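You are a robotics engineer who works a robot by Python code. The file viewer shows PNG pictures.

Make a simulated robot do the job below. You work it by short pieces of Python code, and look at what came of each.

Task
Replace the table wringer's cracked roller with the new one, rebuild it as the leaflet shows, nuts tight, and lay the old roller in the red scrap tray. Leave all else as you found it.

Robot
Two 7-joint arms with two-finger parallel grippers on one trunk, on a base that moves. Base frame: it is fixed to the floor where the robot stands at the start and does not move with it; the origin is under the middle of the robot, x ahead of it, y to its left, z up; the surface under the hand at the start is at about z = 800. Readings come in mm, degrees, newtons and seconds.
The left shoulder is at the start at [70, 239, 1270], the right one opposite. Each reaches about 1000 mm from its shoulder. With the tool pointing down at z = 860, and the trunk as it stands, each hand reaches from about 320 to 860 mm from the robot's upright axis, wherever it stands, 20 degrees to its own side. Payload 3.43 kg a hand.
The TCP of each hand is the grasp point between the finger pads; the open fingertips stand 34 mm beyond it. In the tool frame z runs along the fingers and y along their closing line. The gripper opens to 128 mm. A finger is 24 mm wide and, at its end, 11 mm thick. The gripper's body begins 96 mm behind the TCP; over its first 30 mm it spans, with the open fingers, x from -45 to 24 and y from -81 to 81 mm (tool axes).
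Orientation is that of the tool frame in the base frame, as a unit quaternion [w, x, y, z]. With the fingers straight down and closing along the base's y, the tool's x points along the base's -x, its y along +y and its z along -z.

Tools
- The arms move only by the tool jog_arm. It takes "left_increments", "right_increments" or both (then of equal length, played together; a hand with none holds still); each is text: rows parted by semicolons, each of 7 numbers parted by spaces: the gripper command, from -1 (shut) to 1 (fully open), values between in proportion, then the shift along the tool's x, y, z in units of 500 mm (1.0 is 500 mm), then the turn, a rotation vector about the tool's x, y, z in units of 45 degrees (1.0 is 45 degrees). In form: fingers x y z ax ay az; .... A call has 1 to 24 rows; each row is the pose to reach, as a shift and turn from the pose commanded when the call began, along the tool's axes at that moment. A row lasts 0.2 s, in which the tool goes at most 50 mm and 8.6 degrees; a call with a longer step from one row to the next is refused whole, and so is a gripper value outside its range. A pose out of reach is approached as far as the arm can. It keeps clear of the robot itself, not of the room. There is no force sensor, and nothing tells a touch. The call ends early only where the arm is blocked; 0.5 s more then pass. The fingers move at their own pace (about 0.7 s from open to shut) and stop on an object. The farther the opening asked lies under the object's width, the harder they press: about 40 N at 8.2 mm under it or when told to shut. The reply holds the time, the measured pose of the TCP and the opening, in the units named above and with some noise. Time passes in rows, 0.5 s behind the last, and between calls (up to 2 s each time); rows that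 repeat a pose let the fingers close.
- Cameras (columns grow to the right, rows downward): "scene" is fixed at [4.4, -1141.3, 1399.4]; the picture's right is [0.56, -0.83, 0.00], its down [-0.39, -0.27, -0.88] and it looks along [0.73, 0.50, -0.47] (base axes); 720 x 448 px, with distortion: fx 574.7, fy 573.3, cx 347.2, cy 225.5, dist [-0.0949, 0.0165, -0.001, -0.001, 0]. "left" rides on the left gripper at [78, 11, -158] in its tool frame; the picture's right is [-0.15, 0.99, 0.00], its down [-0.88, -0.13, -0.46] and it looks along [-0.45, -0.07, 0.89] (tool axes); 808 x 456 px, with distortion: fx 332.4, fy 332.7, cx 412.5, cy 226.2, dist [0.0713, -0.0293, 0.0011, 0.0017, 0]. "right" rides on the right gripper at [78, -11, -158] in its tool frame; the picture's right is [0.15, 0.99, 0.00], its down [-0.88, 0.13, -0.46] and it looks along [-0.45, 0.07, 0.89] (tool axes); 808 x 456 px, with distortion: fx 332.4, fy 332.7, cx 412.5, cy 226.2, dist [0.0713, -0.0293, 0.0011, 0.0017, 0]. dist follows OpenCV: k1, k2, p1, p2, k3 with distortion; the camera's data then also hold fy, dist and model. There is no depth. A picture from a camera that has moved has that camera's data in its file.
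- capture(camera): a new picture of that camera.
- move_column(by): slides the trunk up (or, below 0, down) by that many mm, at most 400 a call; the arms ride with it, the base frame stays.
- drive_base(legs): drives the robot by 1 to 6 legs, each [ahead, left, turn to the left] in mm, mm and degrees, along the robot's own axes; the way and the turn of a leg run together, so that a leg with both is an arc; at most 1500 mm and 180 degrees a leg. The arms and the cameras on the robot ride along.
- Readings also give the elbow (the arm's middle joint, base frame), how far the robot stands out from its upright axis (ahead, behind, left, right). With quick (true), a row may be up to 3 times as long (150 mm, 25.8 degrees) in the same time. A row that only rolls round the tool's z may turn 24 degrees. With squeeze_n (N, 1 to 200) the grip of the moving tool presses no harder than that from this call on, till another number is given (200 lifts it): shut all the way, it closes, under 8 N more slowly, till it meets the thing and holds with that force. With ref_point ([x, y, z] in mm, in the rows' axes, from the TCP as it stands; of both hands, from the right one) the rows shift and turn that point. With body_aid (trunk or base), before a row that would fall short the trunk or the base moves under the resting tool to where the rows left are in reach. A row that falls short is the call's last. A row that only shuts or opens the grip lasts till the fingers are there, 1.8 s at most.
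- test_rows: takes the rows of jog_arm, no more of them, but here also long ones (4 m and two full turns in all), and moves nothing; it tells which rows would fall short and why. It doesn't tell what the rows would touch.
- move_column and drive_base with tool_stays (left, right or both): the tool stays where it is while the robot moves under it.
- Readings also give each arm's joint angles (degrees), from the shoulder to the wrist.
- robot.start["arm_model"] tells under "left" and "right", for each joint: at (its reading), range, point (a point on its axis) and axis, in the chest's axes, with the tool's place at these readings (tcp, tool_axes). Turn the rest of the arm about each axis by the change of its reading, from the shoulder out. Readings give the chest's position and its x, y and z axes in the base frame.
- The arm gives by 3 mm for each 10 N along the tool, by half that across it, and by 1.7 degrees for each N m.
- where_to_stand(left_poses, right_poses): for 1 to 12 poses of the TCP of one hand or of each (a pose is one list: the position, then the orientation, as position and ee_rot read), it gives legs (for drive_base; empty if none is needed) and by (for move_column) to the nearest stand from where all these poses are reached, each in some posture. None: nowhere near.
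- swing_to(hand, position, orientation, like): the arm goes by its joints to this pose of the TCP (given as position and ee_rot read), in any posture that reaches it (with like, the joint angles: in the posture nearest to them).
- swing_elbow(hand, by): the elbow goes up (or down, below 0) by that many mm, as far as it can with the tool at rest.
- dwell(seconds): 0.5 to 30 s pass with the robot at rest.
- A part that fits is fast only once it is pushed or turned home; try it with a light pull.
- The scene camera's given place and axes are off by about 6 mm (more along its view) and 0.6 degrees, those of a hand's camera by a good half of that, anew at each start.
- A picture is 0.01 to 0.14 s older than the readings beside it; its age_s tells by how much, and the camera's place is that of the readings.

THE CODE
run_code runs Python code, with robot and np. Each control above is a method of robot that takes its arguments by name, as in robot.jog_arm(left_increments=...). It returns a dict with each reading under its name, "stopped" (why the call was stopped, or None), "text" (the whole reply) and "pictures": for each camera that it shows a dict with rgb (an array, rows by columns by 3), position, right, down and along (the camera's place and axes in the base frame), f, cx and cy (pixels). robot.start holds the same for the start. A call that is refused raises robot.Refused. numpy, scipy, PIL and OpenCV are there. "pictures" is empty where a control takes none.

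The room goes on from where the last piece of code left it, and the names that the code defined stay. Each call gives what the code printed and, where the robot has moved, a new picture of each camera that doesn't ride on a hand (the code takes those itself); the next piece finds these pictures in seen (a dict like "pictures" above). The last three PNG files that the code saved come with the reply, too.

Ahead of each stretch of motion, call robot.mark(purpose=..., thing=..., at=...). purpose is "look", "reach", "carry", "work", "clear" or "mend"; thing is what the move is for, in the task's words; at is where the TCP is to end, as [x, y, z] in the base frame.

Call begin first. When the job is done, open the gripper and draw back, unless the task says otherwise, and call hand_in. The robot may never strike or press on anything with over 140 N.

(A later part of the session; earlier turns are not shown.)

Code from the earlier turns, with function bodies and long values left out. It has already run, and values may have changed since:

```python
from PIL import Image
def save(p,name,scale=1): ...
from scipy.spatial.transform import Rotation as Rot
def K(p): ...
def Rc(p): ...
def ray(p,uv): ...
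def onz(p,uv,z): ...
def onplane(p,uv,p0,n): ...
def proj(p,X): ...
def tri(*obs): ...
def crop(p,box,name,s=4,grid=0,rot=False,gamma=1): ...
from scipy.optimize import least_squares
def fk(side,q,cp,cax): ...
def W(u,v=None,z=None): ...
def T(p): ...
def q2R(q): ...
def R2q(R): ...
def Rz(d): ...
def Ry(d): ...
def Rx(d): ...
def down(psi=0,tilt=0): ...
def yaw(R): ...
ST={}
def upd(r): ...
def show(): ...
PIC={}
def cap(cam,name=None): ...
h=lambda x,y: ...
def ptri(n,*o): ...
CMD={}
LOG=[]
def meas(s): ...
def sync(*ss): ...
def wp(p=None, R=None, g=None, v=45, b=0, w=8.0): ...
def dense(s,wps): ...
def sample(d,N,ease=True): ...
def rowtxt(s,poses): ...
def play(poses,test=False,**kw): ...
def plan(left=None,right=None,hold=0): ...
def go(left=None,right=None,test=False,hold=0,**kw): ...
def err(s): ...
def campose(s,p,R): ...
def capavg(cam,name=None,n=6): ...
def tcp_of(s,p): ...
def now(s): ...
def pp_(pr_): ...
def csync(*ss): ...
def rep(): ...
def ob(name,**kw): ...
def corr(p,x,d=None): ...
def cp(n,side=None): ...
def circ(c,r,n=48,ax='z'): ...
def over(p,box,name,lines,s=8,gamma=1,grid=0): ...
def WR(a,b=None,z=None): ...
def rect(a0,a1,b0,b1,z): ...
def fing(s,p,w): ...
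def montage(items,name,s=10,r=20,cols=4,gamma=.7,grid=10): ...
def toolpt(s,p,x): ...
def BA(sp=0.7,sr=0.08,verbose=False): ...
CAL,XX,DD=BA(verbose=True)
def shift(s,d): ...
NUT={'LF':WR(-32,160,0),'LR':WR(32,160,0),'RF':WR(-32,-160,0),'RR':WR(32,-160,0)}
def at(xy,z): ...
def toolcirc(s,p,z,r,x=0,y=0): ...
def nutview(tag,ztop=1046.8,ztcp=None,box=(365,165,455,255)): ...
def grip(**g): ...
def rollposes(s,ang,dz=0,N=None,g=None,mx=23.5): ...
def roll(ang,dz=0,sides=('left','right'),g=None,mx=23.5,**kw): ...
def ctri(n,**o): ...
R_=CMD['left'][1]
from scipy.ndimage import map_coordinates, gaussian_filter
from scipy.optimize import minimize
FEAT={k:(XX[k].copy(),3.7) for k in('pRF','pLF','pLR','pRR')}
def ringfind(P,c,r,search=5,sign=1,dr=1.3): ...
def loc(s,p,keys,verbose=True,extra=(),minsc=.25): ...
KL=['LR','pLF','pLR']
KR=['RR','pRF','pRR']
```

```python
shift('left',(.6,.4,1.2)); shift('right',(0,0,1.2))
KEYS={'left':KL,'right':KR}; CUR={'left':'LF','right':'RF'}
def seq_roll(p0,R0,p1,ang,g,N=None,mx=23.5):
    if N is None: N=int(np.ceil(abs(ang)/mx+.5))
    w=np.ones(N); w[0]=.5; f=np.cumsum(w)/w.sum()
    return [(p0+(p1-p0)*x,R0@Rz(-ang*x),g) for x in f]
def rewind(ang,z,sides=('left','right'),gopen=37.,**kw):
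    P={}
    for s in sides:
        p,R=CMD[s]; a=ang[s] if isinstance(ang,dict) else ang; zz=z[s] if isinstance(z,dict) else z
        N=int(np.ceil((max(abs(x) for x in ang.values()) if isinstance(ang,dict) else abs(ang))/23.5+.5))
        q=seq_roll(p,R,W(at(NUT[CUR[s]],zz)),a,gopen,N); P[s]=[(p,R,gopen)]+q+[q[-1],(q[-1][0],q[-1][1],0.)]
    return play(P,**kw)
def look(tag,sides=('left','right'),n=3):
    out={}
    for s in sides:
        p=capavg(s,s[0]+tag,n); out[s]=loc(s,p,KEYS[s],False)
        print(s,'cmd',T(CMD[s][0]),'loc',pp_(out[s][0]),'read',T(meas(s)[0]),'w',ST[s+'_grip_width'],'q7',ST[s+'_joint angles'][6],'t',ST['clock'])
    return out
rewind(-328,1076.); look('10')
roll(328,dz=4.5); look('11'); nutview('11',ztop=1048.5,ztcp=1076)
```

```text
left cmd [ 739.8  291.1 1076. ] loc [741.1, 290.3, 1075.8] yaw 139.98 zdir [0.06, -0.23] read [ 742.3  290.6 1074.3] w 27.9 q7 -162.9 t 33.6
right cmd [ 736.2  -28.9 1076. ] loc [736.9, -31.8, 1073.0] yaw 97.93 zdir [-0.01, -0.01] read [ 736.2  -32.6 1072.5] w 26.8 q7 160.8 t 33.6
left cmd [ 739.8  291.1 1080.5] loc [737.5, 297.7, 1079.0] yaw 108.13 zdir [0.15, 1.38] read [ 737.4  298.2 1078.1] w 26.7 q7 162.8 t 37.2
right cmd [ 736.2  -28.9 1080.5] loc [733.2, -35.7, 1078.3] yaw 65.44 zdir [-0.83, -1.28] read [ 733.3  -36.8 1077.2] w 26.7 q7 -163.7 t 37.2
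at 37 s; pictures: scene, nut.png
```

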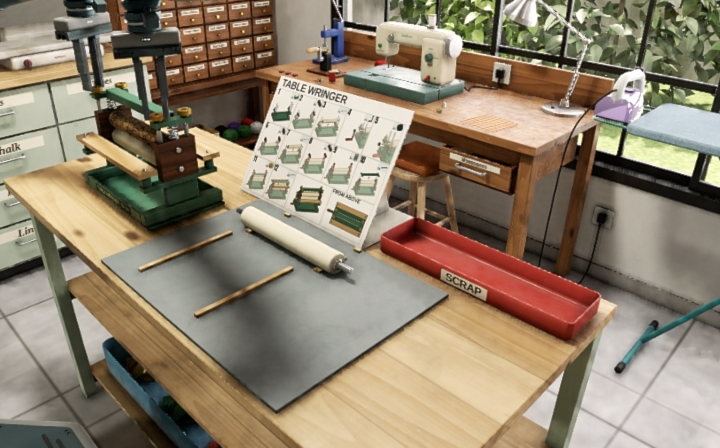

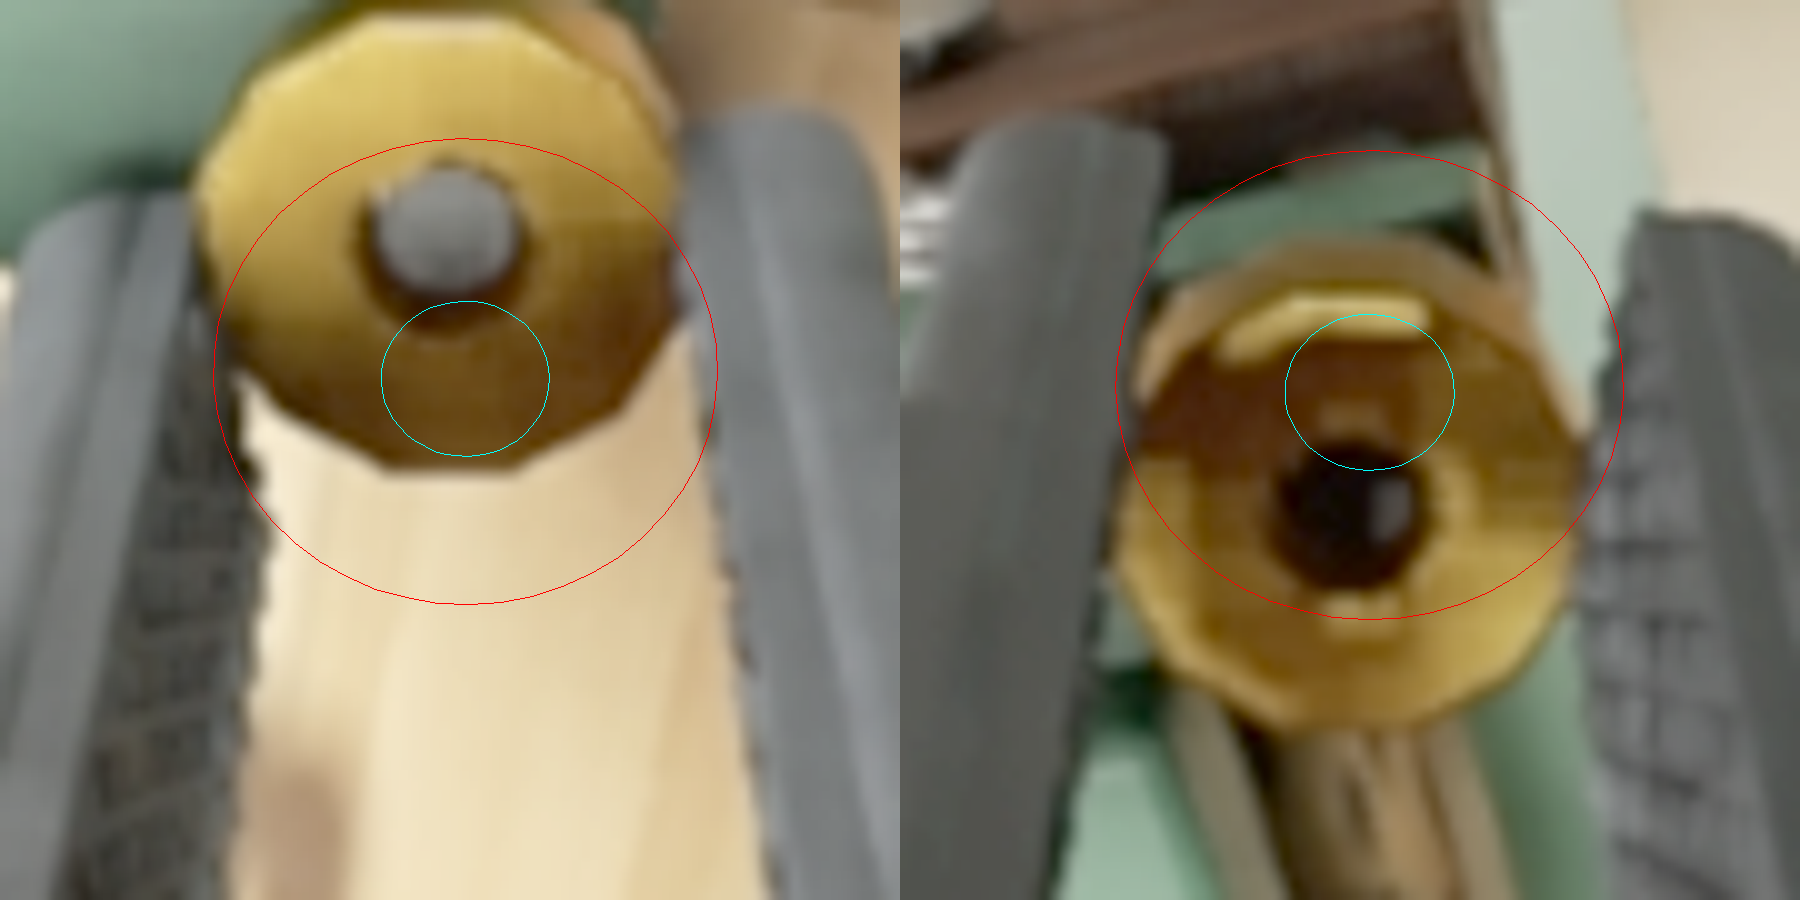

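```python
def rewind(ang,z,sides=('left','right'),gopen=37.,close=False,hold=1,**kw):
    P={}
    N=int(np.ceil((max(abs(x) for x in ang.values()) if isinstance(ang,dict) else abs(ang))/23.5+1))
    for s in sides:
        p,R=CMD[s]; a=ang[s] if isinstance(ang,dict) else ang; zz=z[s] if isinstance(z,dict) else z
        w=np.ones(N); w[0]=w[-1]=.5; f=np.cumsum(w)/w.sum(); p1=W(at(NUT[CUR[s]],zz))
        q=[(p+(p1-p)*x,R@Rz(-a*x),gopen) for x in f]
        P[s]=[(p,R,gopen)]+q+[q[-1]]*hold+([(q[-1][0],q[-1][1],0.)] if close else [])
    return play(P,**kw)
rewind(-310,1078.5,gopen=40.,hold=0); o=look('12')
def nutz(s,P,k,z0=1049):
    # height of the nut's top from the far rim and hole, given the stud's axis
    ims=over(P,(365,165,455,255),'/tmp/_t.jpg',[circ(at(NUT[k],z0),14.4),circ(at(NUT[k],z0),4.8),circ(at(NUT[k],1046.3),3.8)],10,gamma=.5)
    return ims
def two(a,b,name='nut.png'):
    M=Image.new('RGB',(a.width+b.width,max(a.height,b.height))); M.paste(a,(0,0)); M.paste(b,(a.width,0)); M.save(name)
two(nutz('left',o['left'][1],'LF'),nutz('right',o['right'][1],'RF'))
crop(cap('scene'),(70,70,240,170),'a.png',8)
```

```text
left cmd [ 739.8  291.1 1078.5] loc [739.5, 290.8, 1077.1] yaw 157.77 zdir [0.06, -0.07] read [ 739.9  291.  1075.8] w 39.6 q7 -145.1 t 41.3
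right cmd [ 736.2  -28.9 1078.5] loc [736.8, -29.1, 1077.6] yaw 115.75 zdir [0.09, 0.4] read [ 737.   -29.3 1075.8] w 39.5 q7 143.5 t 41.3
at 41 s; pictures: scene, nut.png, a.png
```

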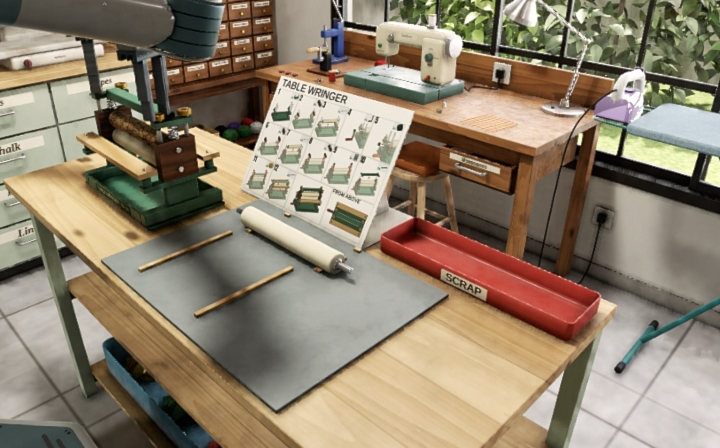

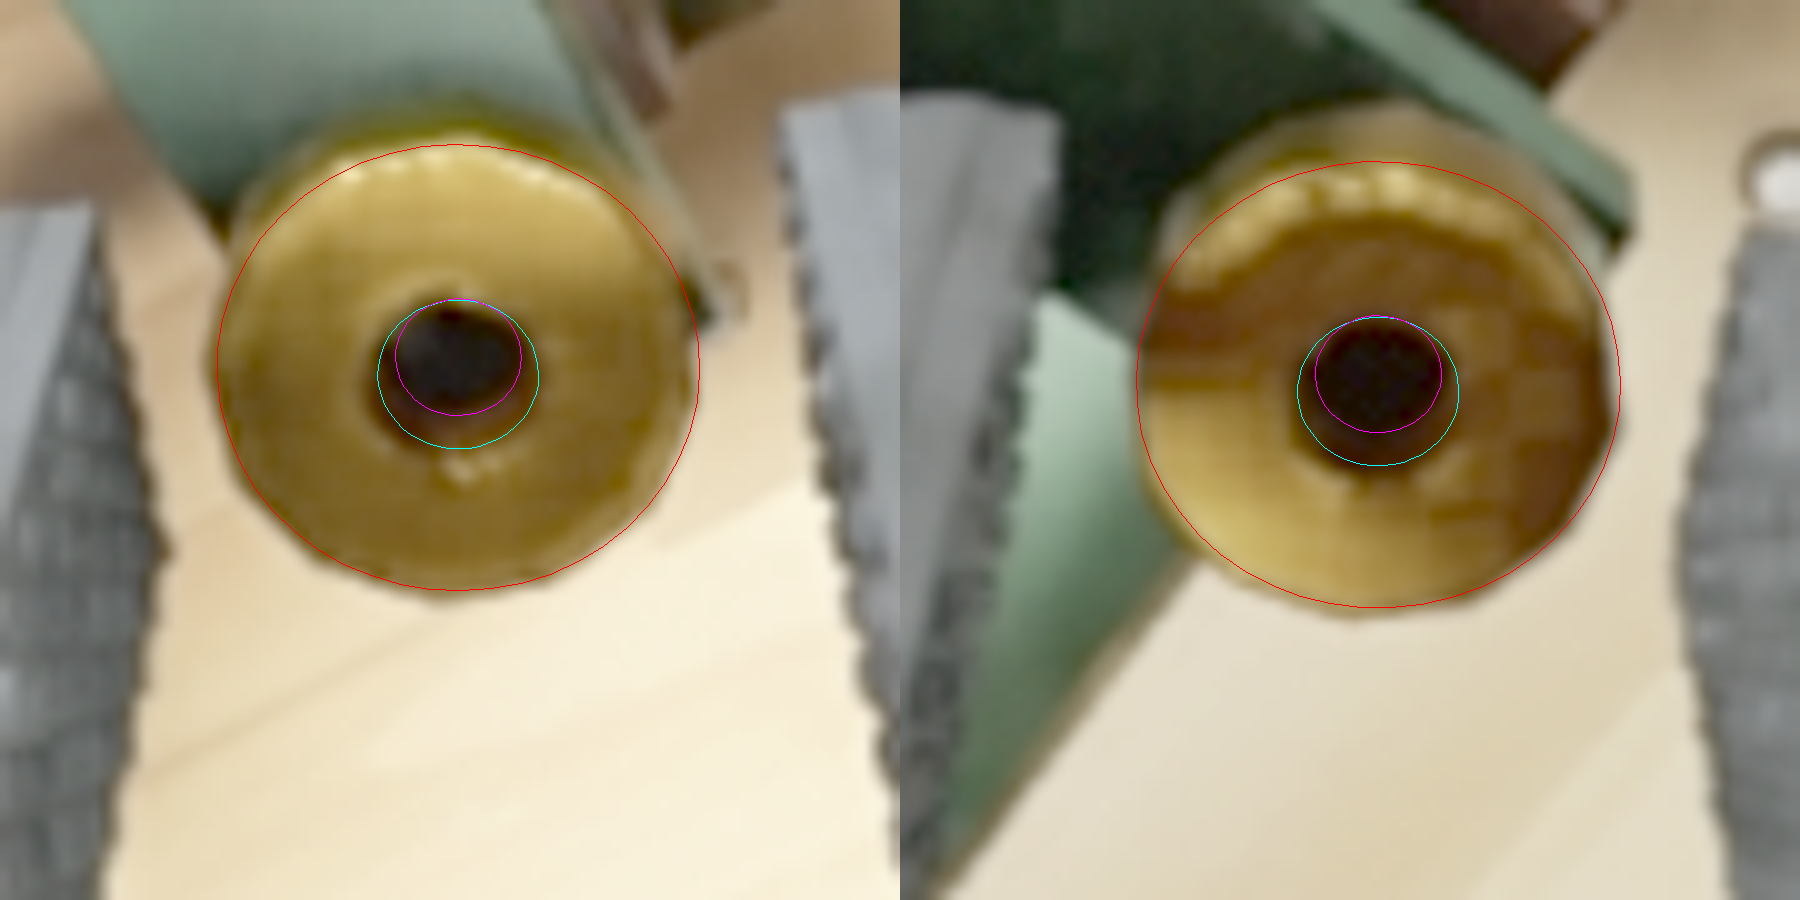

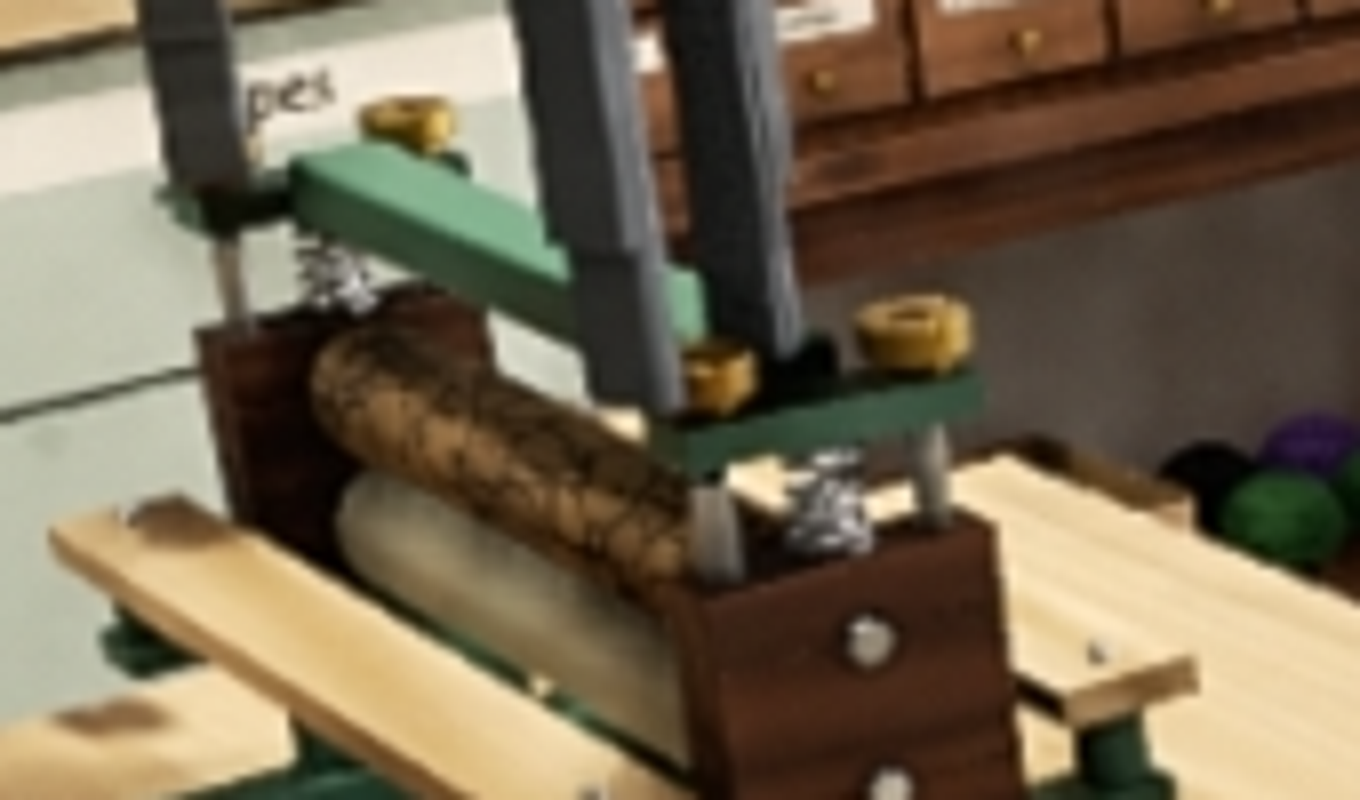

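```python
shift('left',(0,0,-1.2)); shift('right',(0.3,0,-1.2))
play({s:[(W(at(NUT[CUR[s]],1078.3)),CMD[s][1],40.),(W(at(NUT[CUR[s]],1078.3)),CMD[s][1],0.)] for s in CUR})
look('13')
roll(305,dz=3.5,mx=21); o=look('14')
two(nutz('left',o['left'][1],'LF',1051),nutz('right',o['right'][1],'RF',1051))
```

```text
left cmd [ 739.8  291.1 1078.3] loc [740.2, 291.1, 1077.9] yaw 157.75 zdir [-0.03, 0.04] read [ 742.3  292.5 1075.3] w 27.1 q7 -145.1 t 42.4
right cmd [ 736.2  -28.9 1078.3] loc [736.7, -29.5, 1077.1] yaw 115.94 zdir [0.33, 0.02] read [ 738.4  -29.1 1076.4] w 27.8 q7 143.6 t 42.4
left cmd [ 739.8  291.1 1081.8] loc [739.6, 291.4, 1079.4] yaw 102.96 zdir [0.17, 0.22] read [ 739.9  291.2 1078.1] w 27.1 q7 158.1 t 46.7
right cmd [ 736.2  -28.9 1081.8] loc [735.7, -29.7, 1079.4] yaw 60.81 zdir [-0.3, -0.11] read [ 736.6  -30.1 1078.7] w 27.0 q7 -158.7 t 46.7
at 47 s; pictures: scene, nut.png
```

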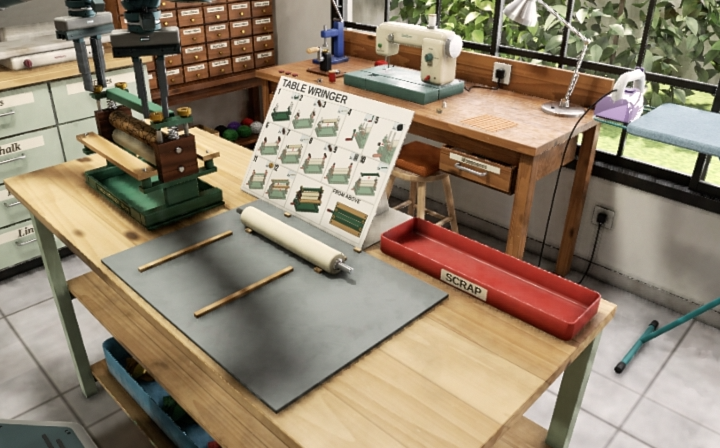

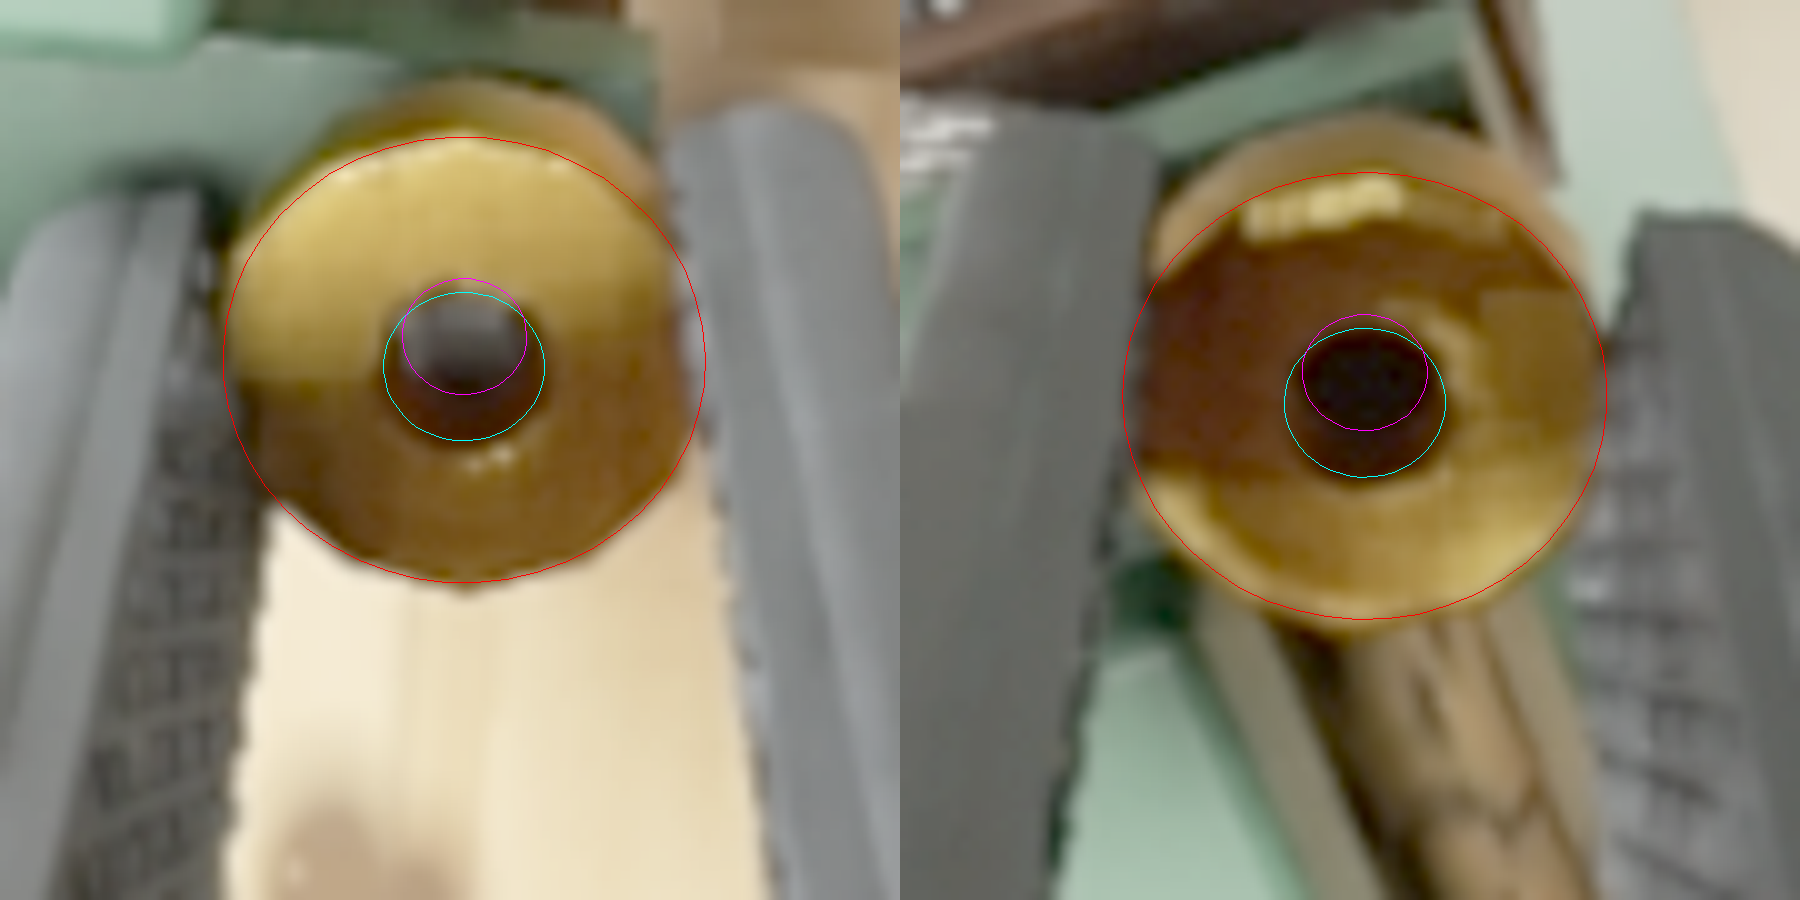

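```python
TURN={'LF':961-0.,'RF':961.,'LR':0.,'RR':0.}; ZG={'left':1079.,'right':1079.}; cnt=[14]
def tag(): cnt[0]+=1; return str(cnt[0])
def stroke(sides=('left','right'),ang=305,dz=5.,back=True):
    if back: rewind(-ang,ZG,sides,gopen=38.,close=True,hold=2)
    a=look(tag(),sides)
    roll(ang,dz=dz,sides=sides,mx=22); b=look(tag(),sides); res={}
    for s in sides:
        TURN[CUR[s]]+=ang; rise=b[s][0][0][2]-a[s][0][0][2]; off=np.linalg.norm(T(b[s][0][0])[:2]-NUT[CUR[s]][:2]); res[s]=(rise,off)
        print('  ',CUR[s],'turns %.2f rise %.1f off %.1f'%(TURN[CUR[s]]/360,rise,off))
    return res,b
for i in range(3):
    res,o=stroke()
    for s in ZG: ZG[s]+=.7
    if any(r>3.6 or f>3 for r,f in res.values()): break
zt=1046.8+TURN['RF']/360*1.75
two(nutz('left',o['left'][1],'LF',zt),nutz('right',o['right'][1],'RF',zt)); print(zt)
```

```text
left cmd [ 739.8  291.1 1079. ] loc [740.0, 290.9, 1080.4] yaw 158.08 zdir [0.2, 0.3] read [ 741.3  290.5 1078.5] w 28.1 q7 -144.5 t 51.4
right cmd [ 736.2  -28.9 1079. ] loc [736.7, -29.5, 1077.9] yaw 115.88 zdir [0.15, -0.01] read [ 735.7  -28.5 1077. ] w 28.5 q7 143.7 t 51.4
left cmd [ 739.8  291.1 1084. ] loc [739.9, 291.0, 1081.4] yaw 102.85 zdir [0.11, -0.09] read [ 741.   291.8 1080.6] w 28.1 q7 157.8 t 54.9
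right cmd [ 736.2  -28.9 1084. ] loc [735.8, -29.7, 1079.8] yaw 60.80 zdir [-0.09, 0.15] read [ 736.4  -29.8 1078.7] w 28.4 q7 -158.3 t 54.9
   LF turns 3.52 rise 1.0 off 0.1
   RF turns 3.52 rise 1.9 off 0.9
left cmd [ 739.8  291.1 1079.7] loc [740.1, 291.2, 1081.3] yaw 157.71 zdir [-0.11, 0.05] read [ 741.1  291.8 1080.1] w 29.0 q7 -144.9 t 59.3
right cmd [ 736.2  -28.9 1079.7] loc [736.8, -29.5, 1078.4] yaw 115.93 zdir [0.13, -0.14] read [ 736.4  -29.6 1077.1] w 29.0 q7 144.0 t 59.3
left cmd [ 739.8  291.1 1084.7] loc [739.0, 290.3, 1086.0] yaw 103.07 zdir [0.44, -0.0] read [ 740.9  290.  1083.7] w 29.0 q7 158.3 t 62.9
right cmd [ 736.2  -28.9 1084.7] loc [736.4, -29.2, 1084.2] yaw 60.90 zdir [-0.04, -0.36] read [ 737.5  -29.7 1082.5] w 29.0 q7 -158.5 t 62.9
   LF turns 4.36 rise 4.7 off 1.1
   RF turns 4.36 rise 5.9 off 0.3
1054.4368055555556
at 63 s; pictures: scene, nut.png
```

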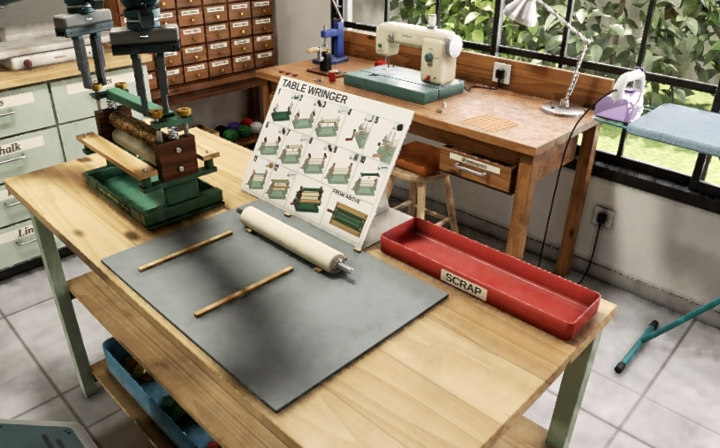

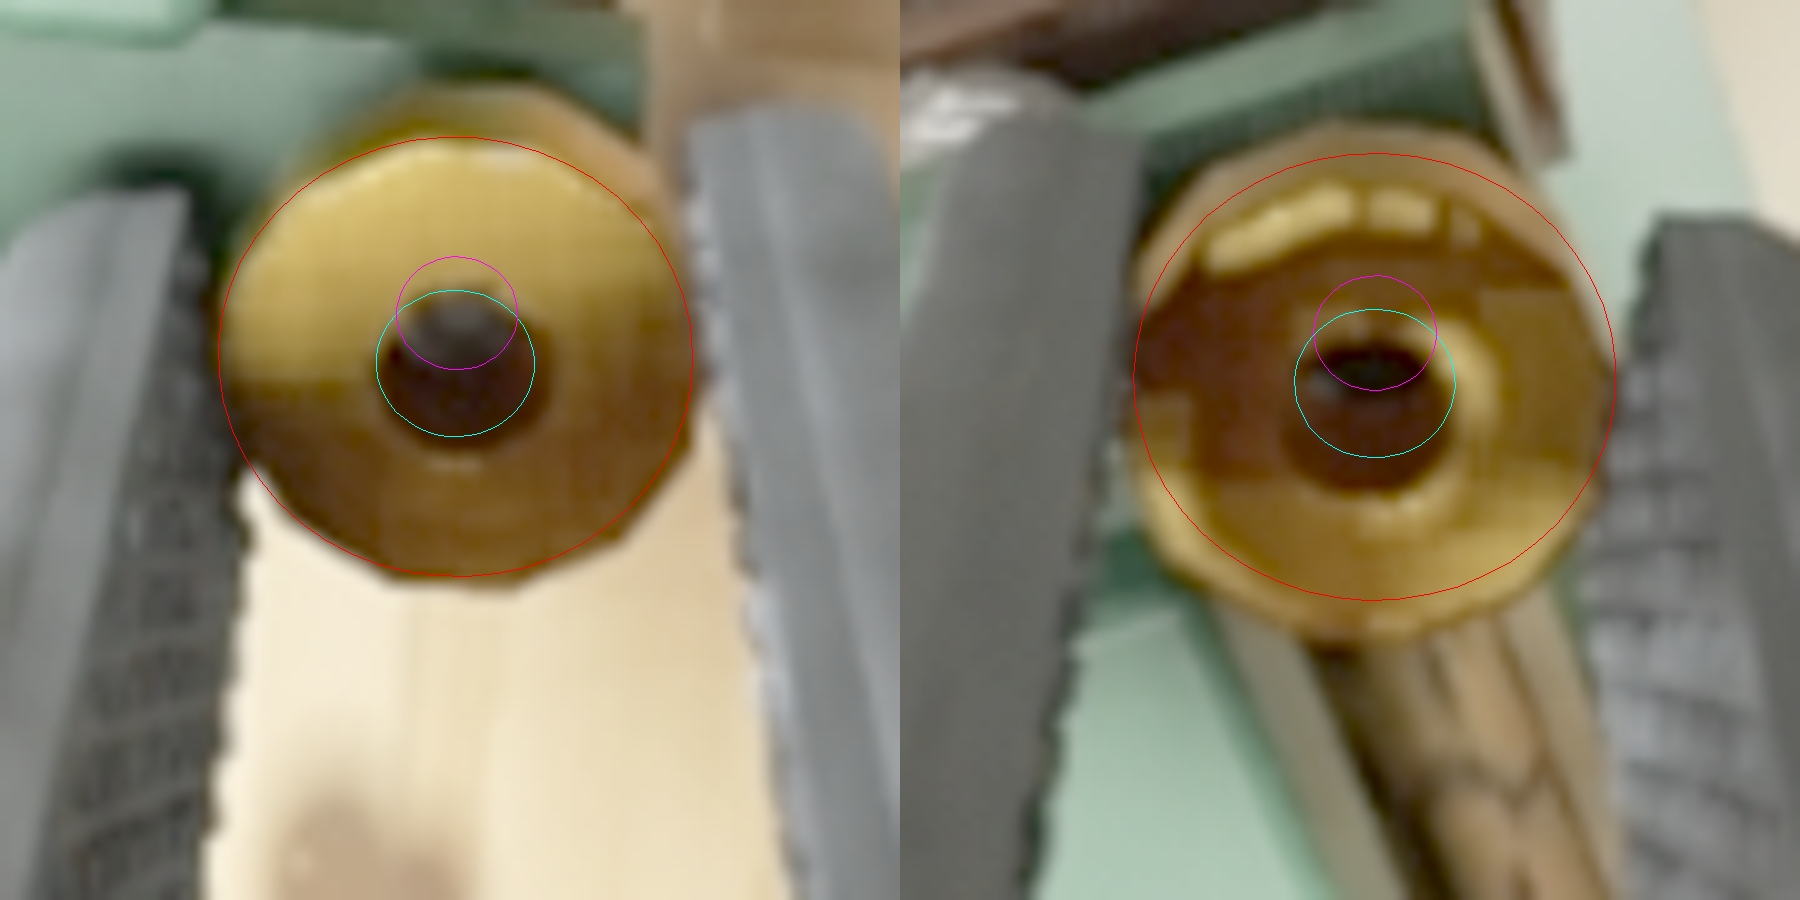

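```python
SPOT={'LF':np.array([600,300,801.]),'LR':np.array([600,375,801.]),'RF':np.array([590,-240,804.5]),'RR':np.array([590,-315,804.5])}
DEP={'LF':29.2,'RF':26.3}; NH=15.8
shift('left',(0,0,1.2)); shift('right',(0,0,-.8))
robot.mark(purpose='carry',thing='nuts',at=W(SPOT['LF']+[0,0,NH+DEP['LF']]).tolist())
go(left=[wp(at(NUT['LF'],1102),v=9)],right=[wp(at(NUT['RF'],1100),v=9)])
o=look(tag()); nutview(tag(),ztop=0,ztcp=28)
assert all(o[s][0][0][2]>1097 and ST[s+'_grip_width']>25 for s in o)
zl=SPOT['LF'][2]+NH+DEP['LF']; zr=SPOT['RF'][2]+NH+DEP['RF']
P=plan(left=[wp((615,298,1095),down(55),b=70),wp(at(SPOT['LF'],900),down(-30),b=20),wp(at(SPOT['LF'],zl+10),down(-42),v=25)],
       right=[wp((620,-200,1080),down(-10),b=80),wp(at(SPOT['RF'],900),down(-80),b=20),wp(at(SPOT['RF'],zr+10),down(-90),v=25)])
play(P,test=True); play(P); rep()
save(capavg('left','lA'),'l.png',2); save(capavg('right','rA'),'r.png',2)
```

```text
left cmd [ 739.8  291.1 1102. ] loc [739.2, 291.4, 1101.1] yaw 103.04 zdir [0.28, -0.18] read [ 739.3  290.4 1100. ] w 29.0 q7 158.6 t 63.9
right cmd [ 736.2  -28.9 1100. ] loc [736.6, -28.7, 1100.6] yaw 60.81 zdir [0.19, -0.36] read [ 736.6  -29.7 1099.5] w 29.0 q7 -158.3 t 63.9
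21 rows: every row is in reach
left cmd [600.0, 300.0, 856.0] yaw -42.00 zdir [0.0, 0.0] | cam [600.3, 299.7, 855.3] yaw -41.80 zdir [-0.26, -0.21] | read [601.1 299.9 853.5] w 29.0 q [47.5, 56.0, -87.4, 115.6, 53.3, -71.7, 23.5]
right cmd [590.0, -240.0, 856.6] yaw -90.00 zdir [0.0, 0.0] | cam [591.7, -239.8, 853.1] yaw -89.86 zdir [0.29, 0.04] | read [ 592.3 -240.4  855. ] w 29.0 q [54.0, 48.4, -96.8, 117.6, -128.8, 73.1, -13.9]
t 69.4
at 69 s; pictures: scene, nut.png, l.png, r.png
```

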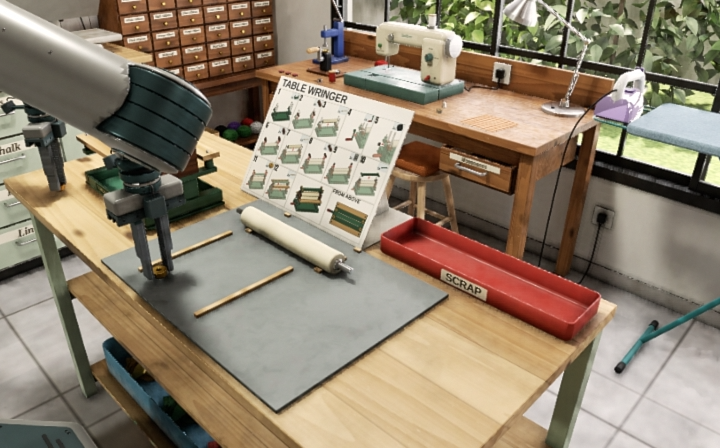

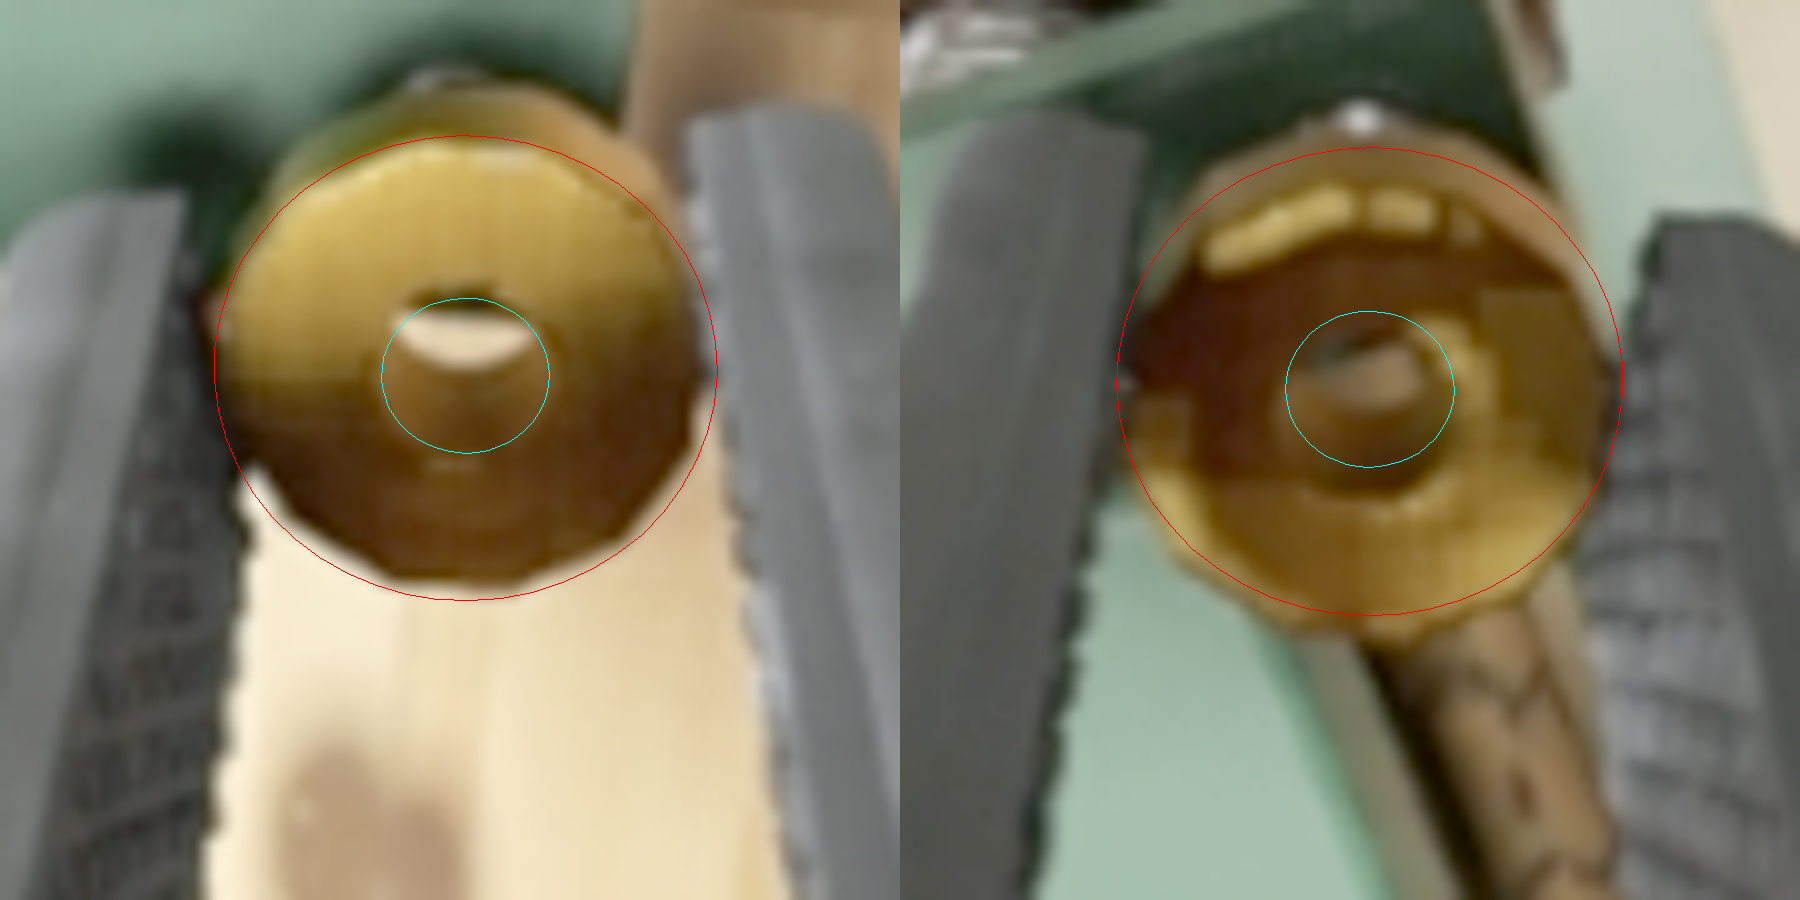

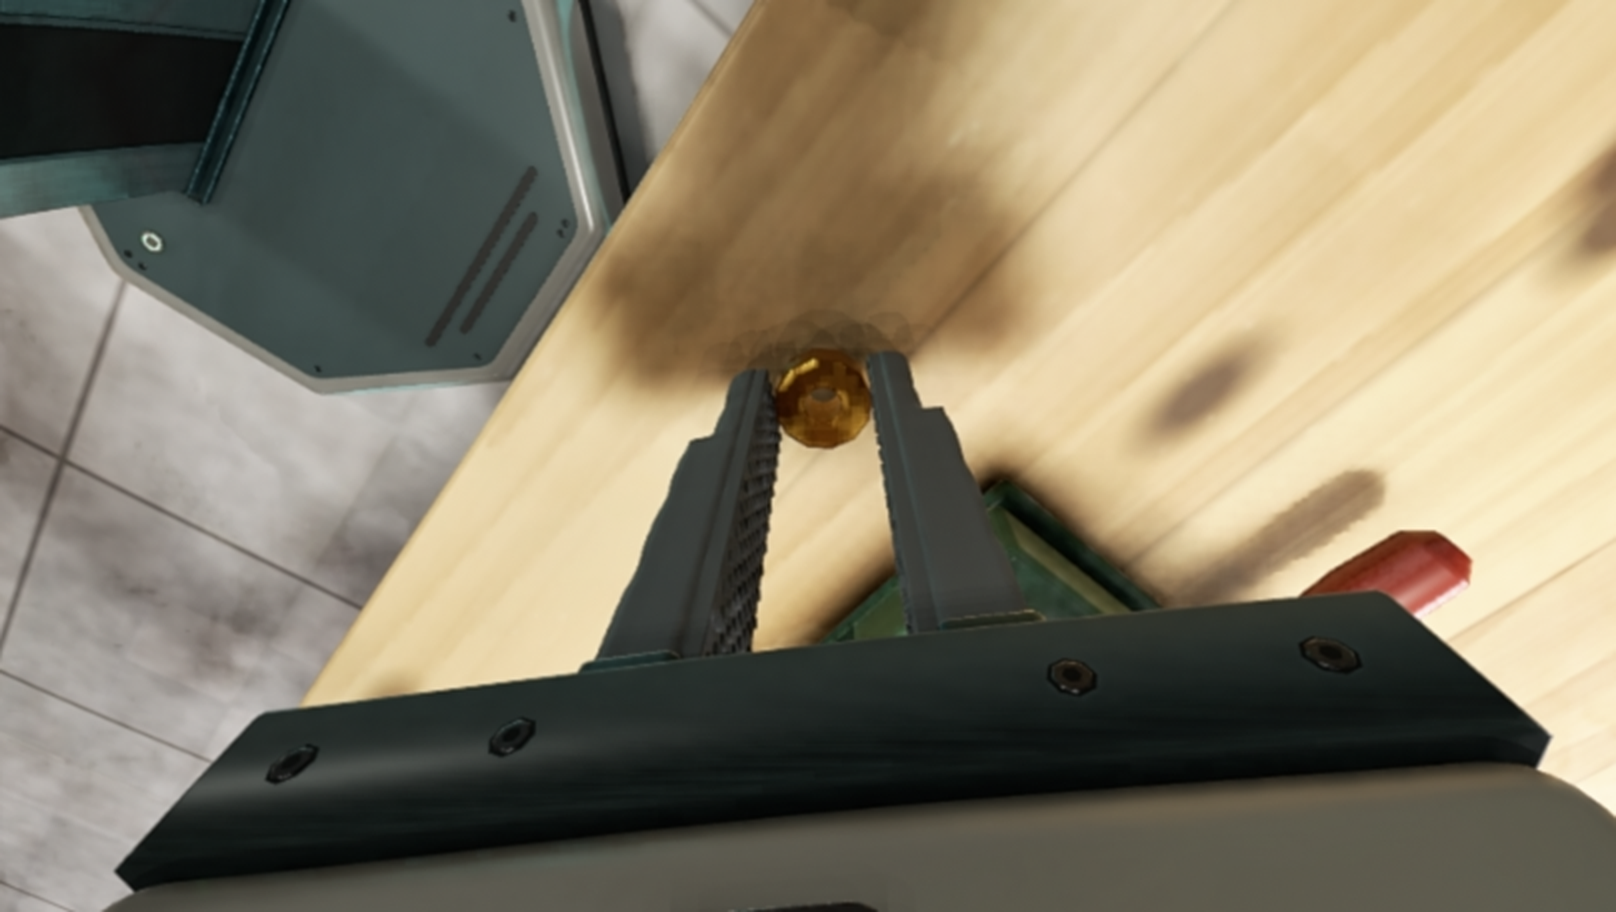

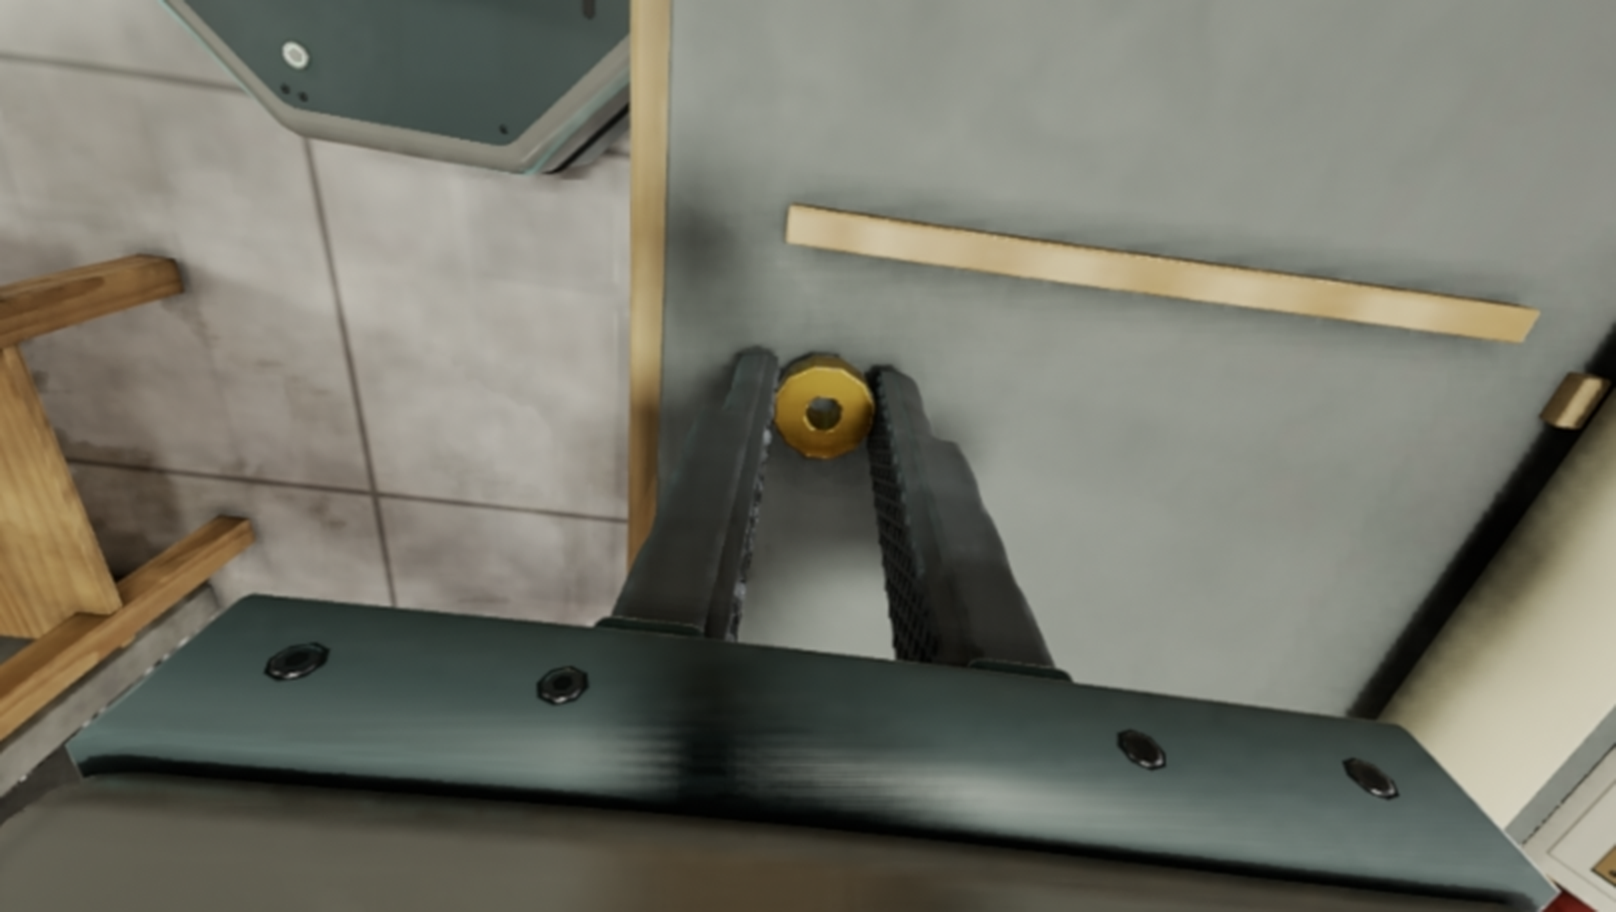

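```python
go(left=[wp(at(SPOT['LF'],844.5),v=5)],right=[wp(at(SPOT['RF'],846.3),v=5)]); rep()
capavg('left','lB'); capavg('right','rB')
robot.mark(purpose='clear',thing='nuts',at=W(at(SPOT['LF'],900)).tolist())
grip(left=42,right=42); rep()
SET={'LF':(CMD['left'],now('left')),'RF':(CMD['right'],now('right'))}
nutview('C',ztop=0,ztcp=28)
```

```text
left cmd [600.0, 300.0, 844.5] yaw -42.00 zdir [0.0, 0.0] | cam [599.5, 300.1, 843.8] yaw -41.94 zdir [-0.14, -0.23] | read [600.  298.5 842.7] w 29.0 q [46.6, 55.4, -87.6, 114.1, 52.6, -70.7, 23.2]
right cmd [590.0, -240.0, 846.3] yaw -90.00 zdir [0.0, 0.0] | cam [592.8, -239.9, 848.7] yaw -89.80 zdir [0.44, -0.03] | read [ 592.1 -240.2  848.5] w 29.0 q [53.5, 48.0, -96.8, 116.6, -129.2, 72.6, -14.2]
t 70.5
left cmd [600.0, 300.0, 844.5] yaw -42.00 zdir [0.0, 0.0] | cam [600.5, 298.9, 843.2] yaw -41.85 zdir [0.07, 0.1] | read [601.2 298.4 841.9] w 41.8 q [46.6, 55.3, -87.7, 114.4, 51.9, -71.0, 23.7]
right cmd [590.0, -240.0, 846.3] yaw -90.00 zdir [0.0, 0.0] | cam [592.3, -239.0, 843.2] yaw -90.28 zdir [-0.14, 0.3] | read [ 592.9 -240.4  842.7] w 41.6 q [53.1, 48.0, -96.8, 116.0, -128.9, 71.9, -14.3]
t 71.7
at 72 s; pictures: scene, nut.png
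```

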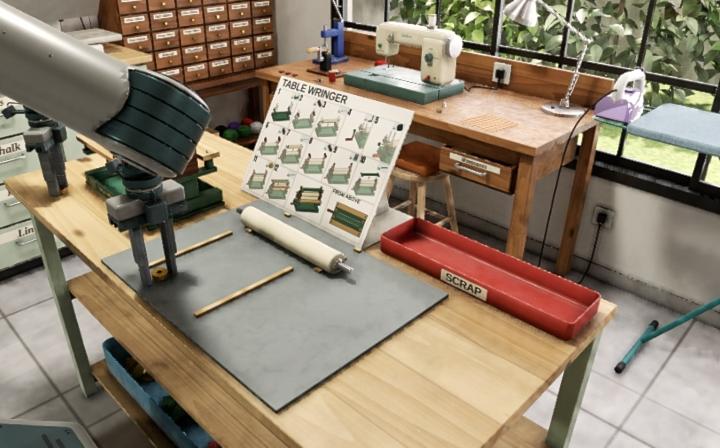

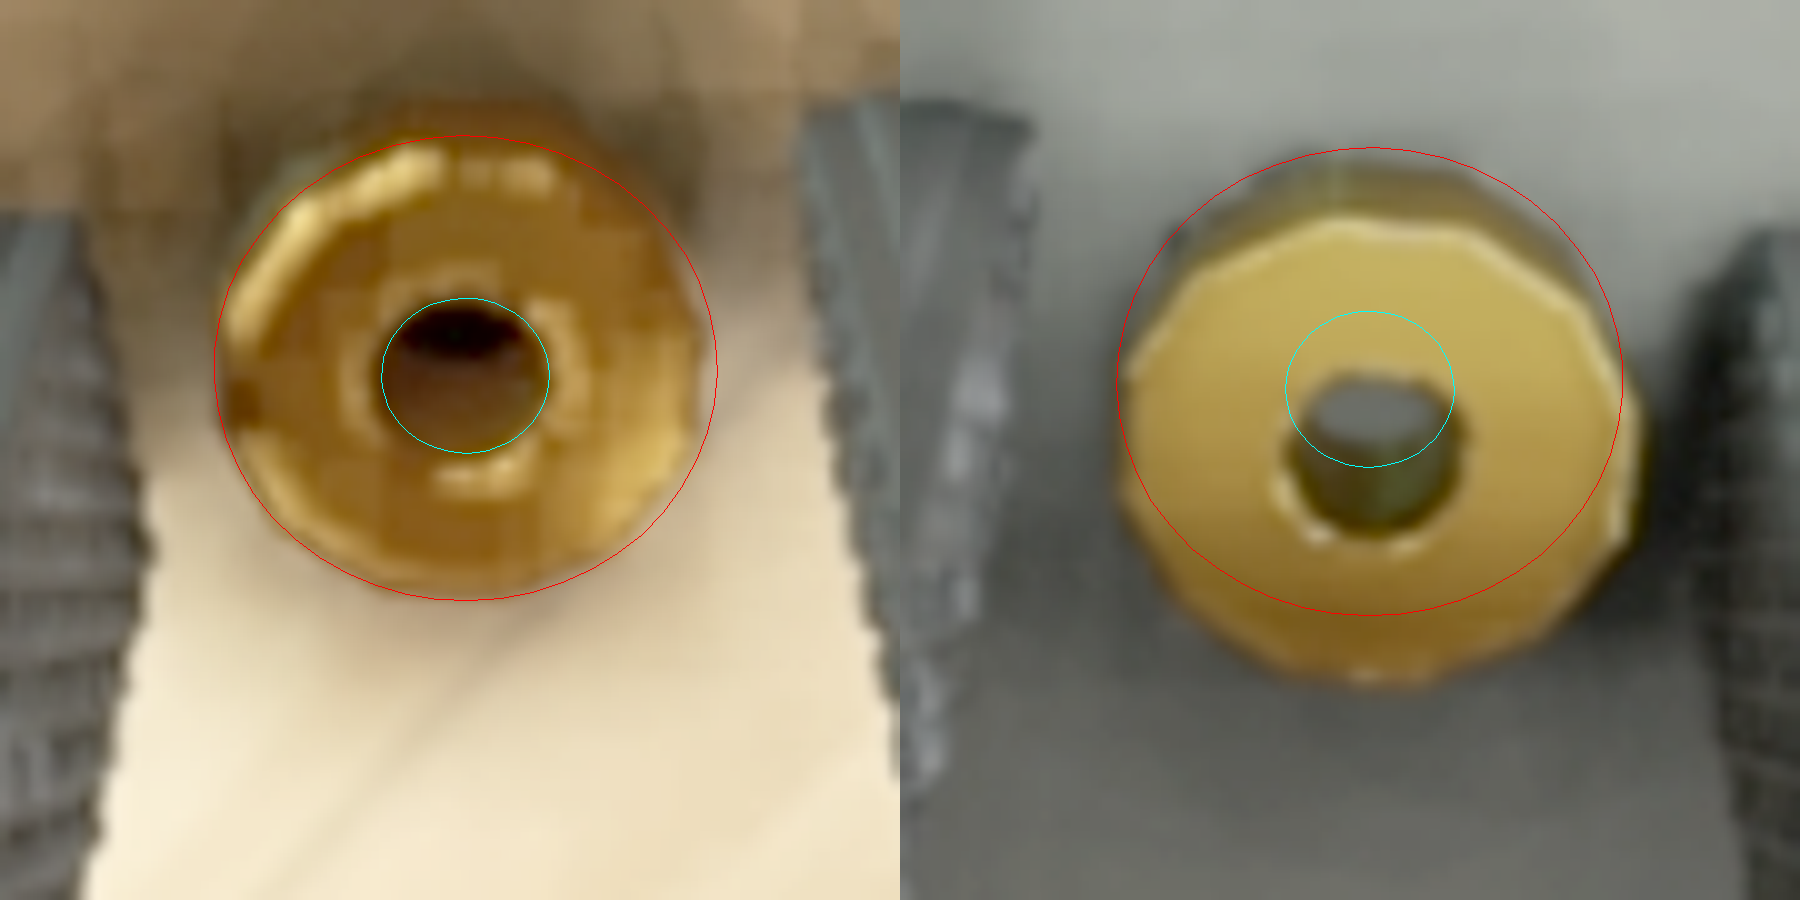

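```python
SPOT['RF'][2]=SPOT['RR'][2]=807.5; SPOT['LF'][2]=SPOT['LR'][2]=800.
CUR={'left':'LR','right':'RR'}; KEYS={'left':['pLF','pLR','LR'],'right':['pRF','pRR','RR']}
robot.mark(purpose='reach',thing='nuts',at=W(at(NUT['LR'],1077)).tolist())
P=plan(left=[wp(at(SPOT['LF'],890),down(-46),b=20),wp((640,298,1115),down(-120),b=80),wp(at(NUT['LR'],1112),down(-190),b=15),wp(at(NUT['LR'],1080),down(-202),g=39,v=15)],
       right=[wp(at(SPOT['RF'],890),down(-94),b=20),wp((640,-180,1115),down(-160),b=80),wp(at(NUT['RR'],1112),down(-232),b=15),wp(at(NUT['RR'],1080),down(-244),g=39,v=15)],hold=1)
play(P,test=True); play(P); o=look(tag()); print([l for l in LOG[-1].split('\n') if 'allow' in l])
two(nutz('left',o['left'][1],'LR',1046.8),nutz('right',o['right'][1],'RR',1046.8))
save(o['left'][1],'l.png',2); save(o['right'][1],'r.png',2)
```

```text
23 rows: every row is in reach
left cmd [ 803.8  290.4 1080. ] loc [803.7, 289.4, 1079.4] yaw 158.01 zdir [0.05, -0.03] read [ 804.   290.8 1077.8] w 38.8 q7 -151.8 t 77.4
right cmd [ 800.2  -29.6 1080. ] loc [801.8, -29.6, 1080.4] yaw 115.83 zdir [0.06, 0.16] read [ 801.9  -29.4 1079.7] w 38.6 q7 132.5 t 77.4
["left joints allow a turn about the tool's z of: [20.0, -330.0]", "right joints allow a turn about the tool's z of: [50.0, -300.0]"]
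at 77 s; pictures: scene, nut.png, l.png, r.png
```

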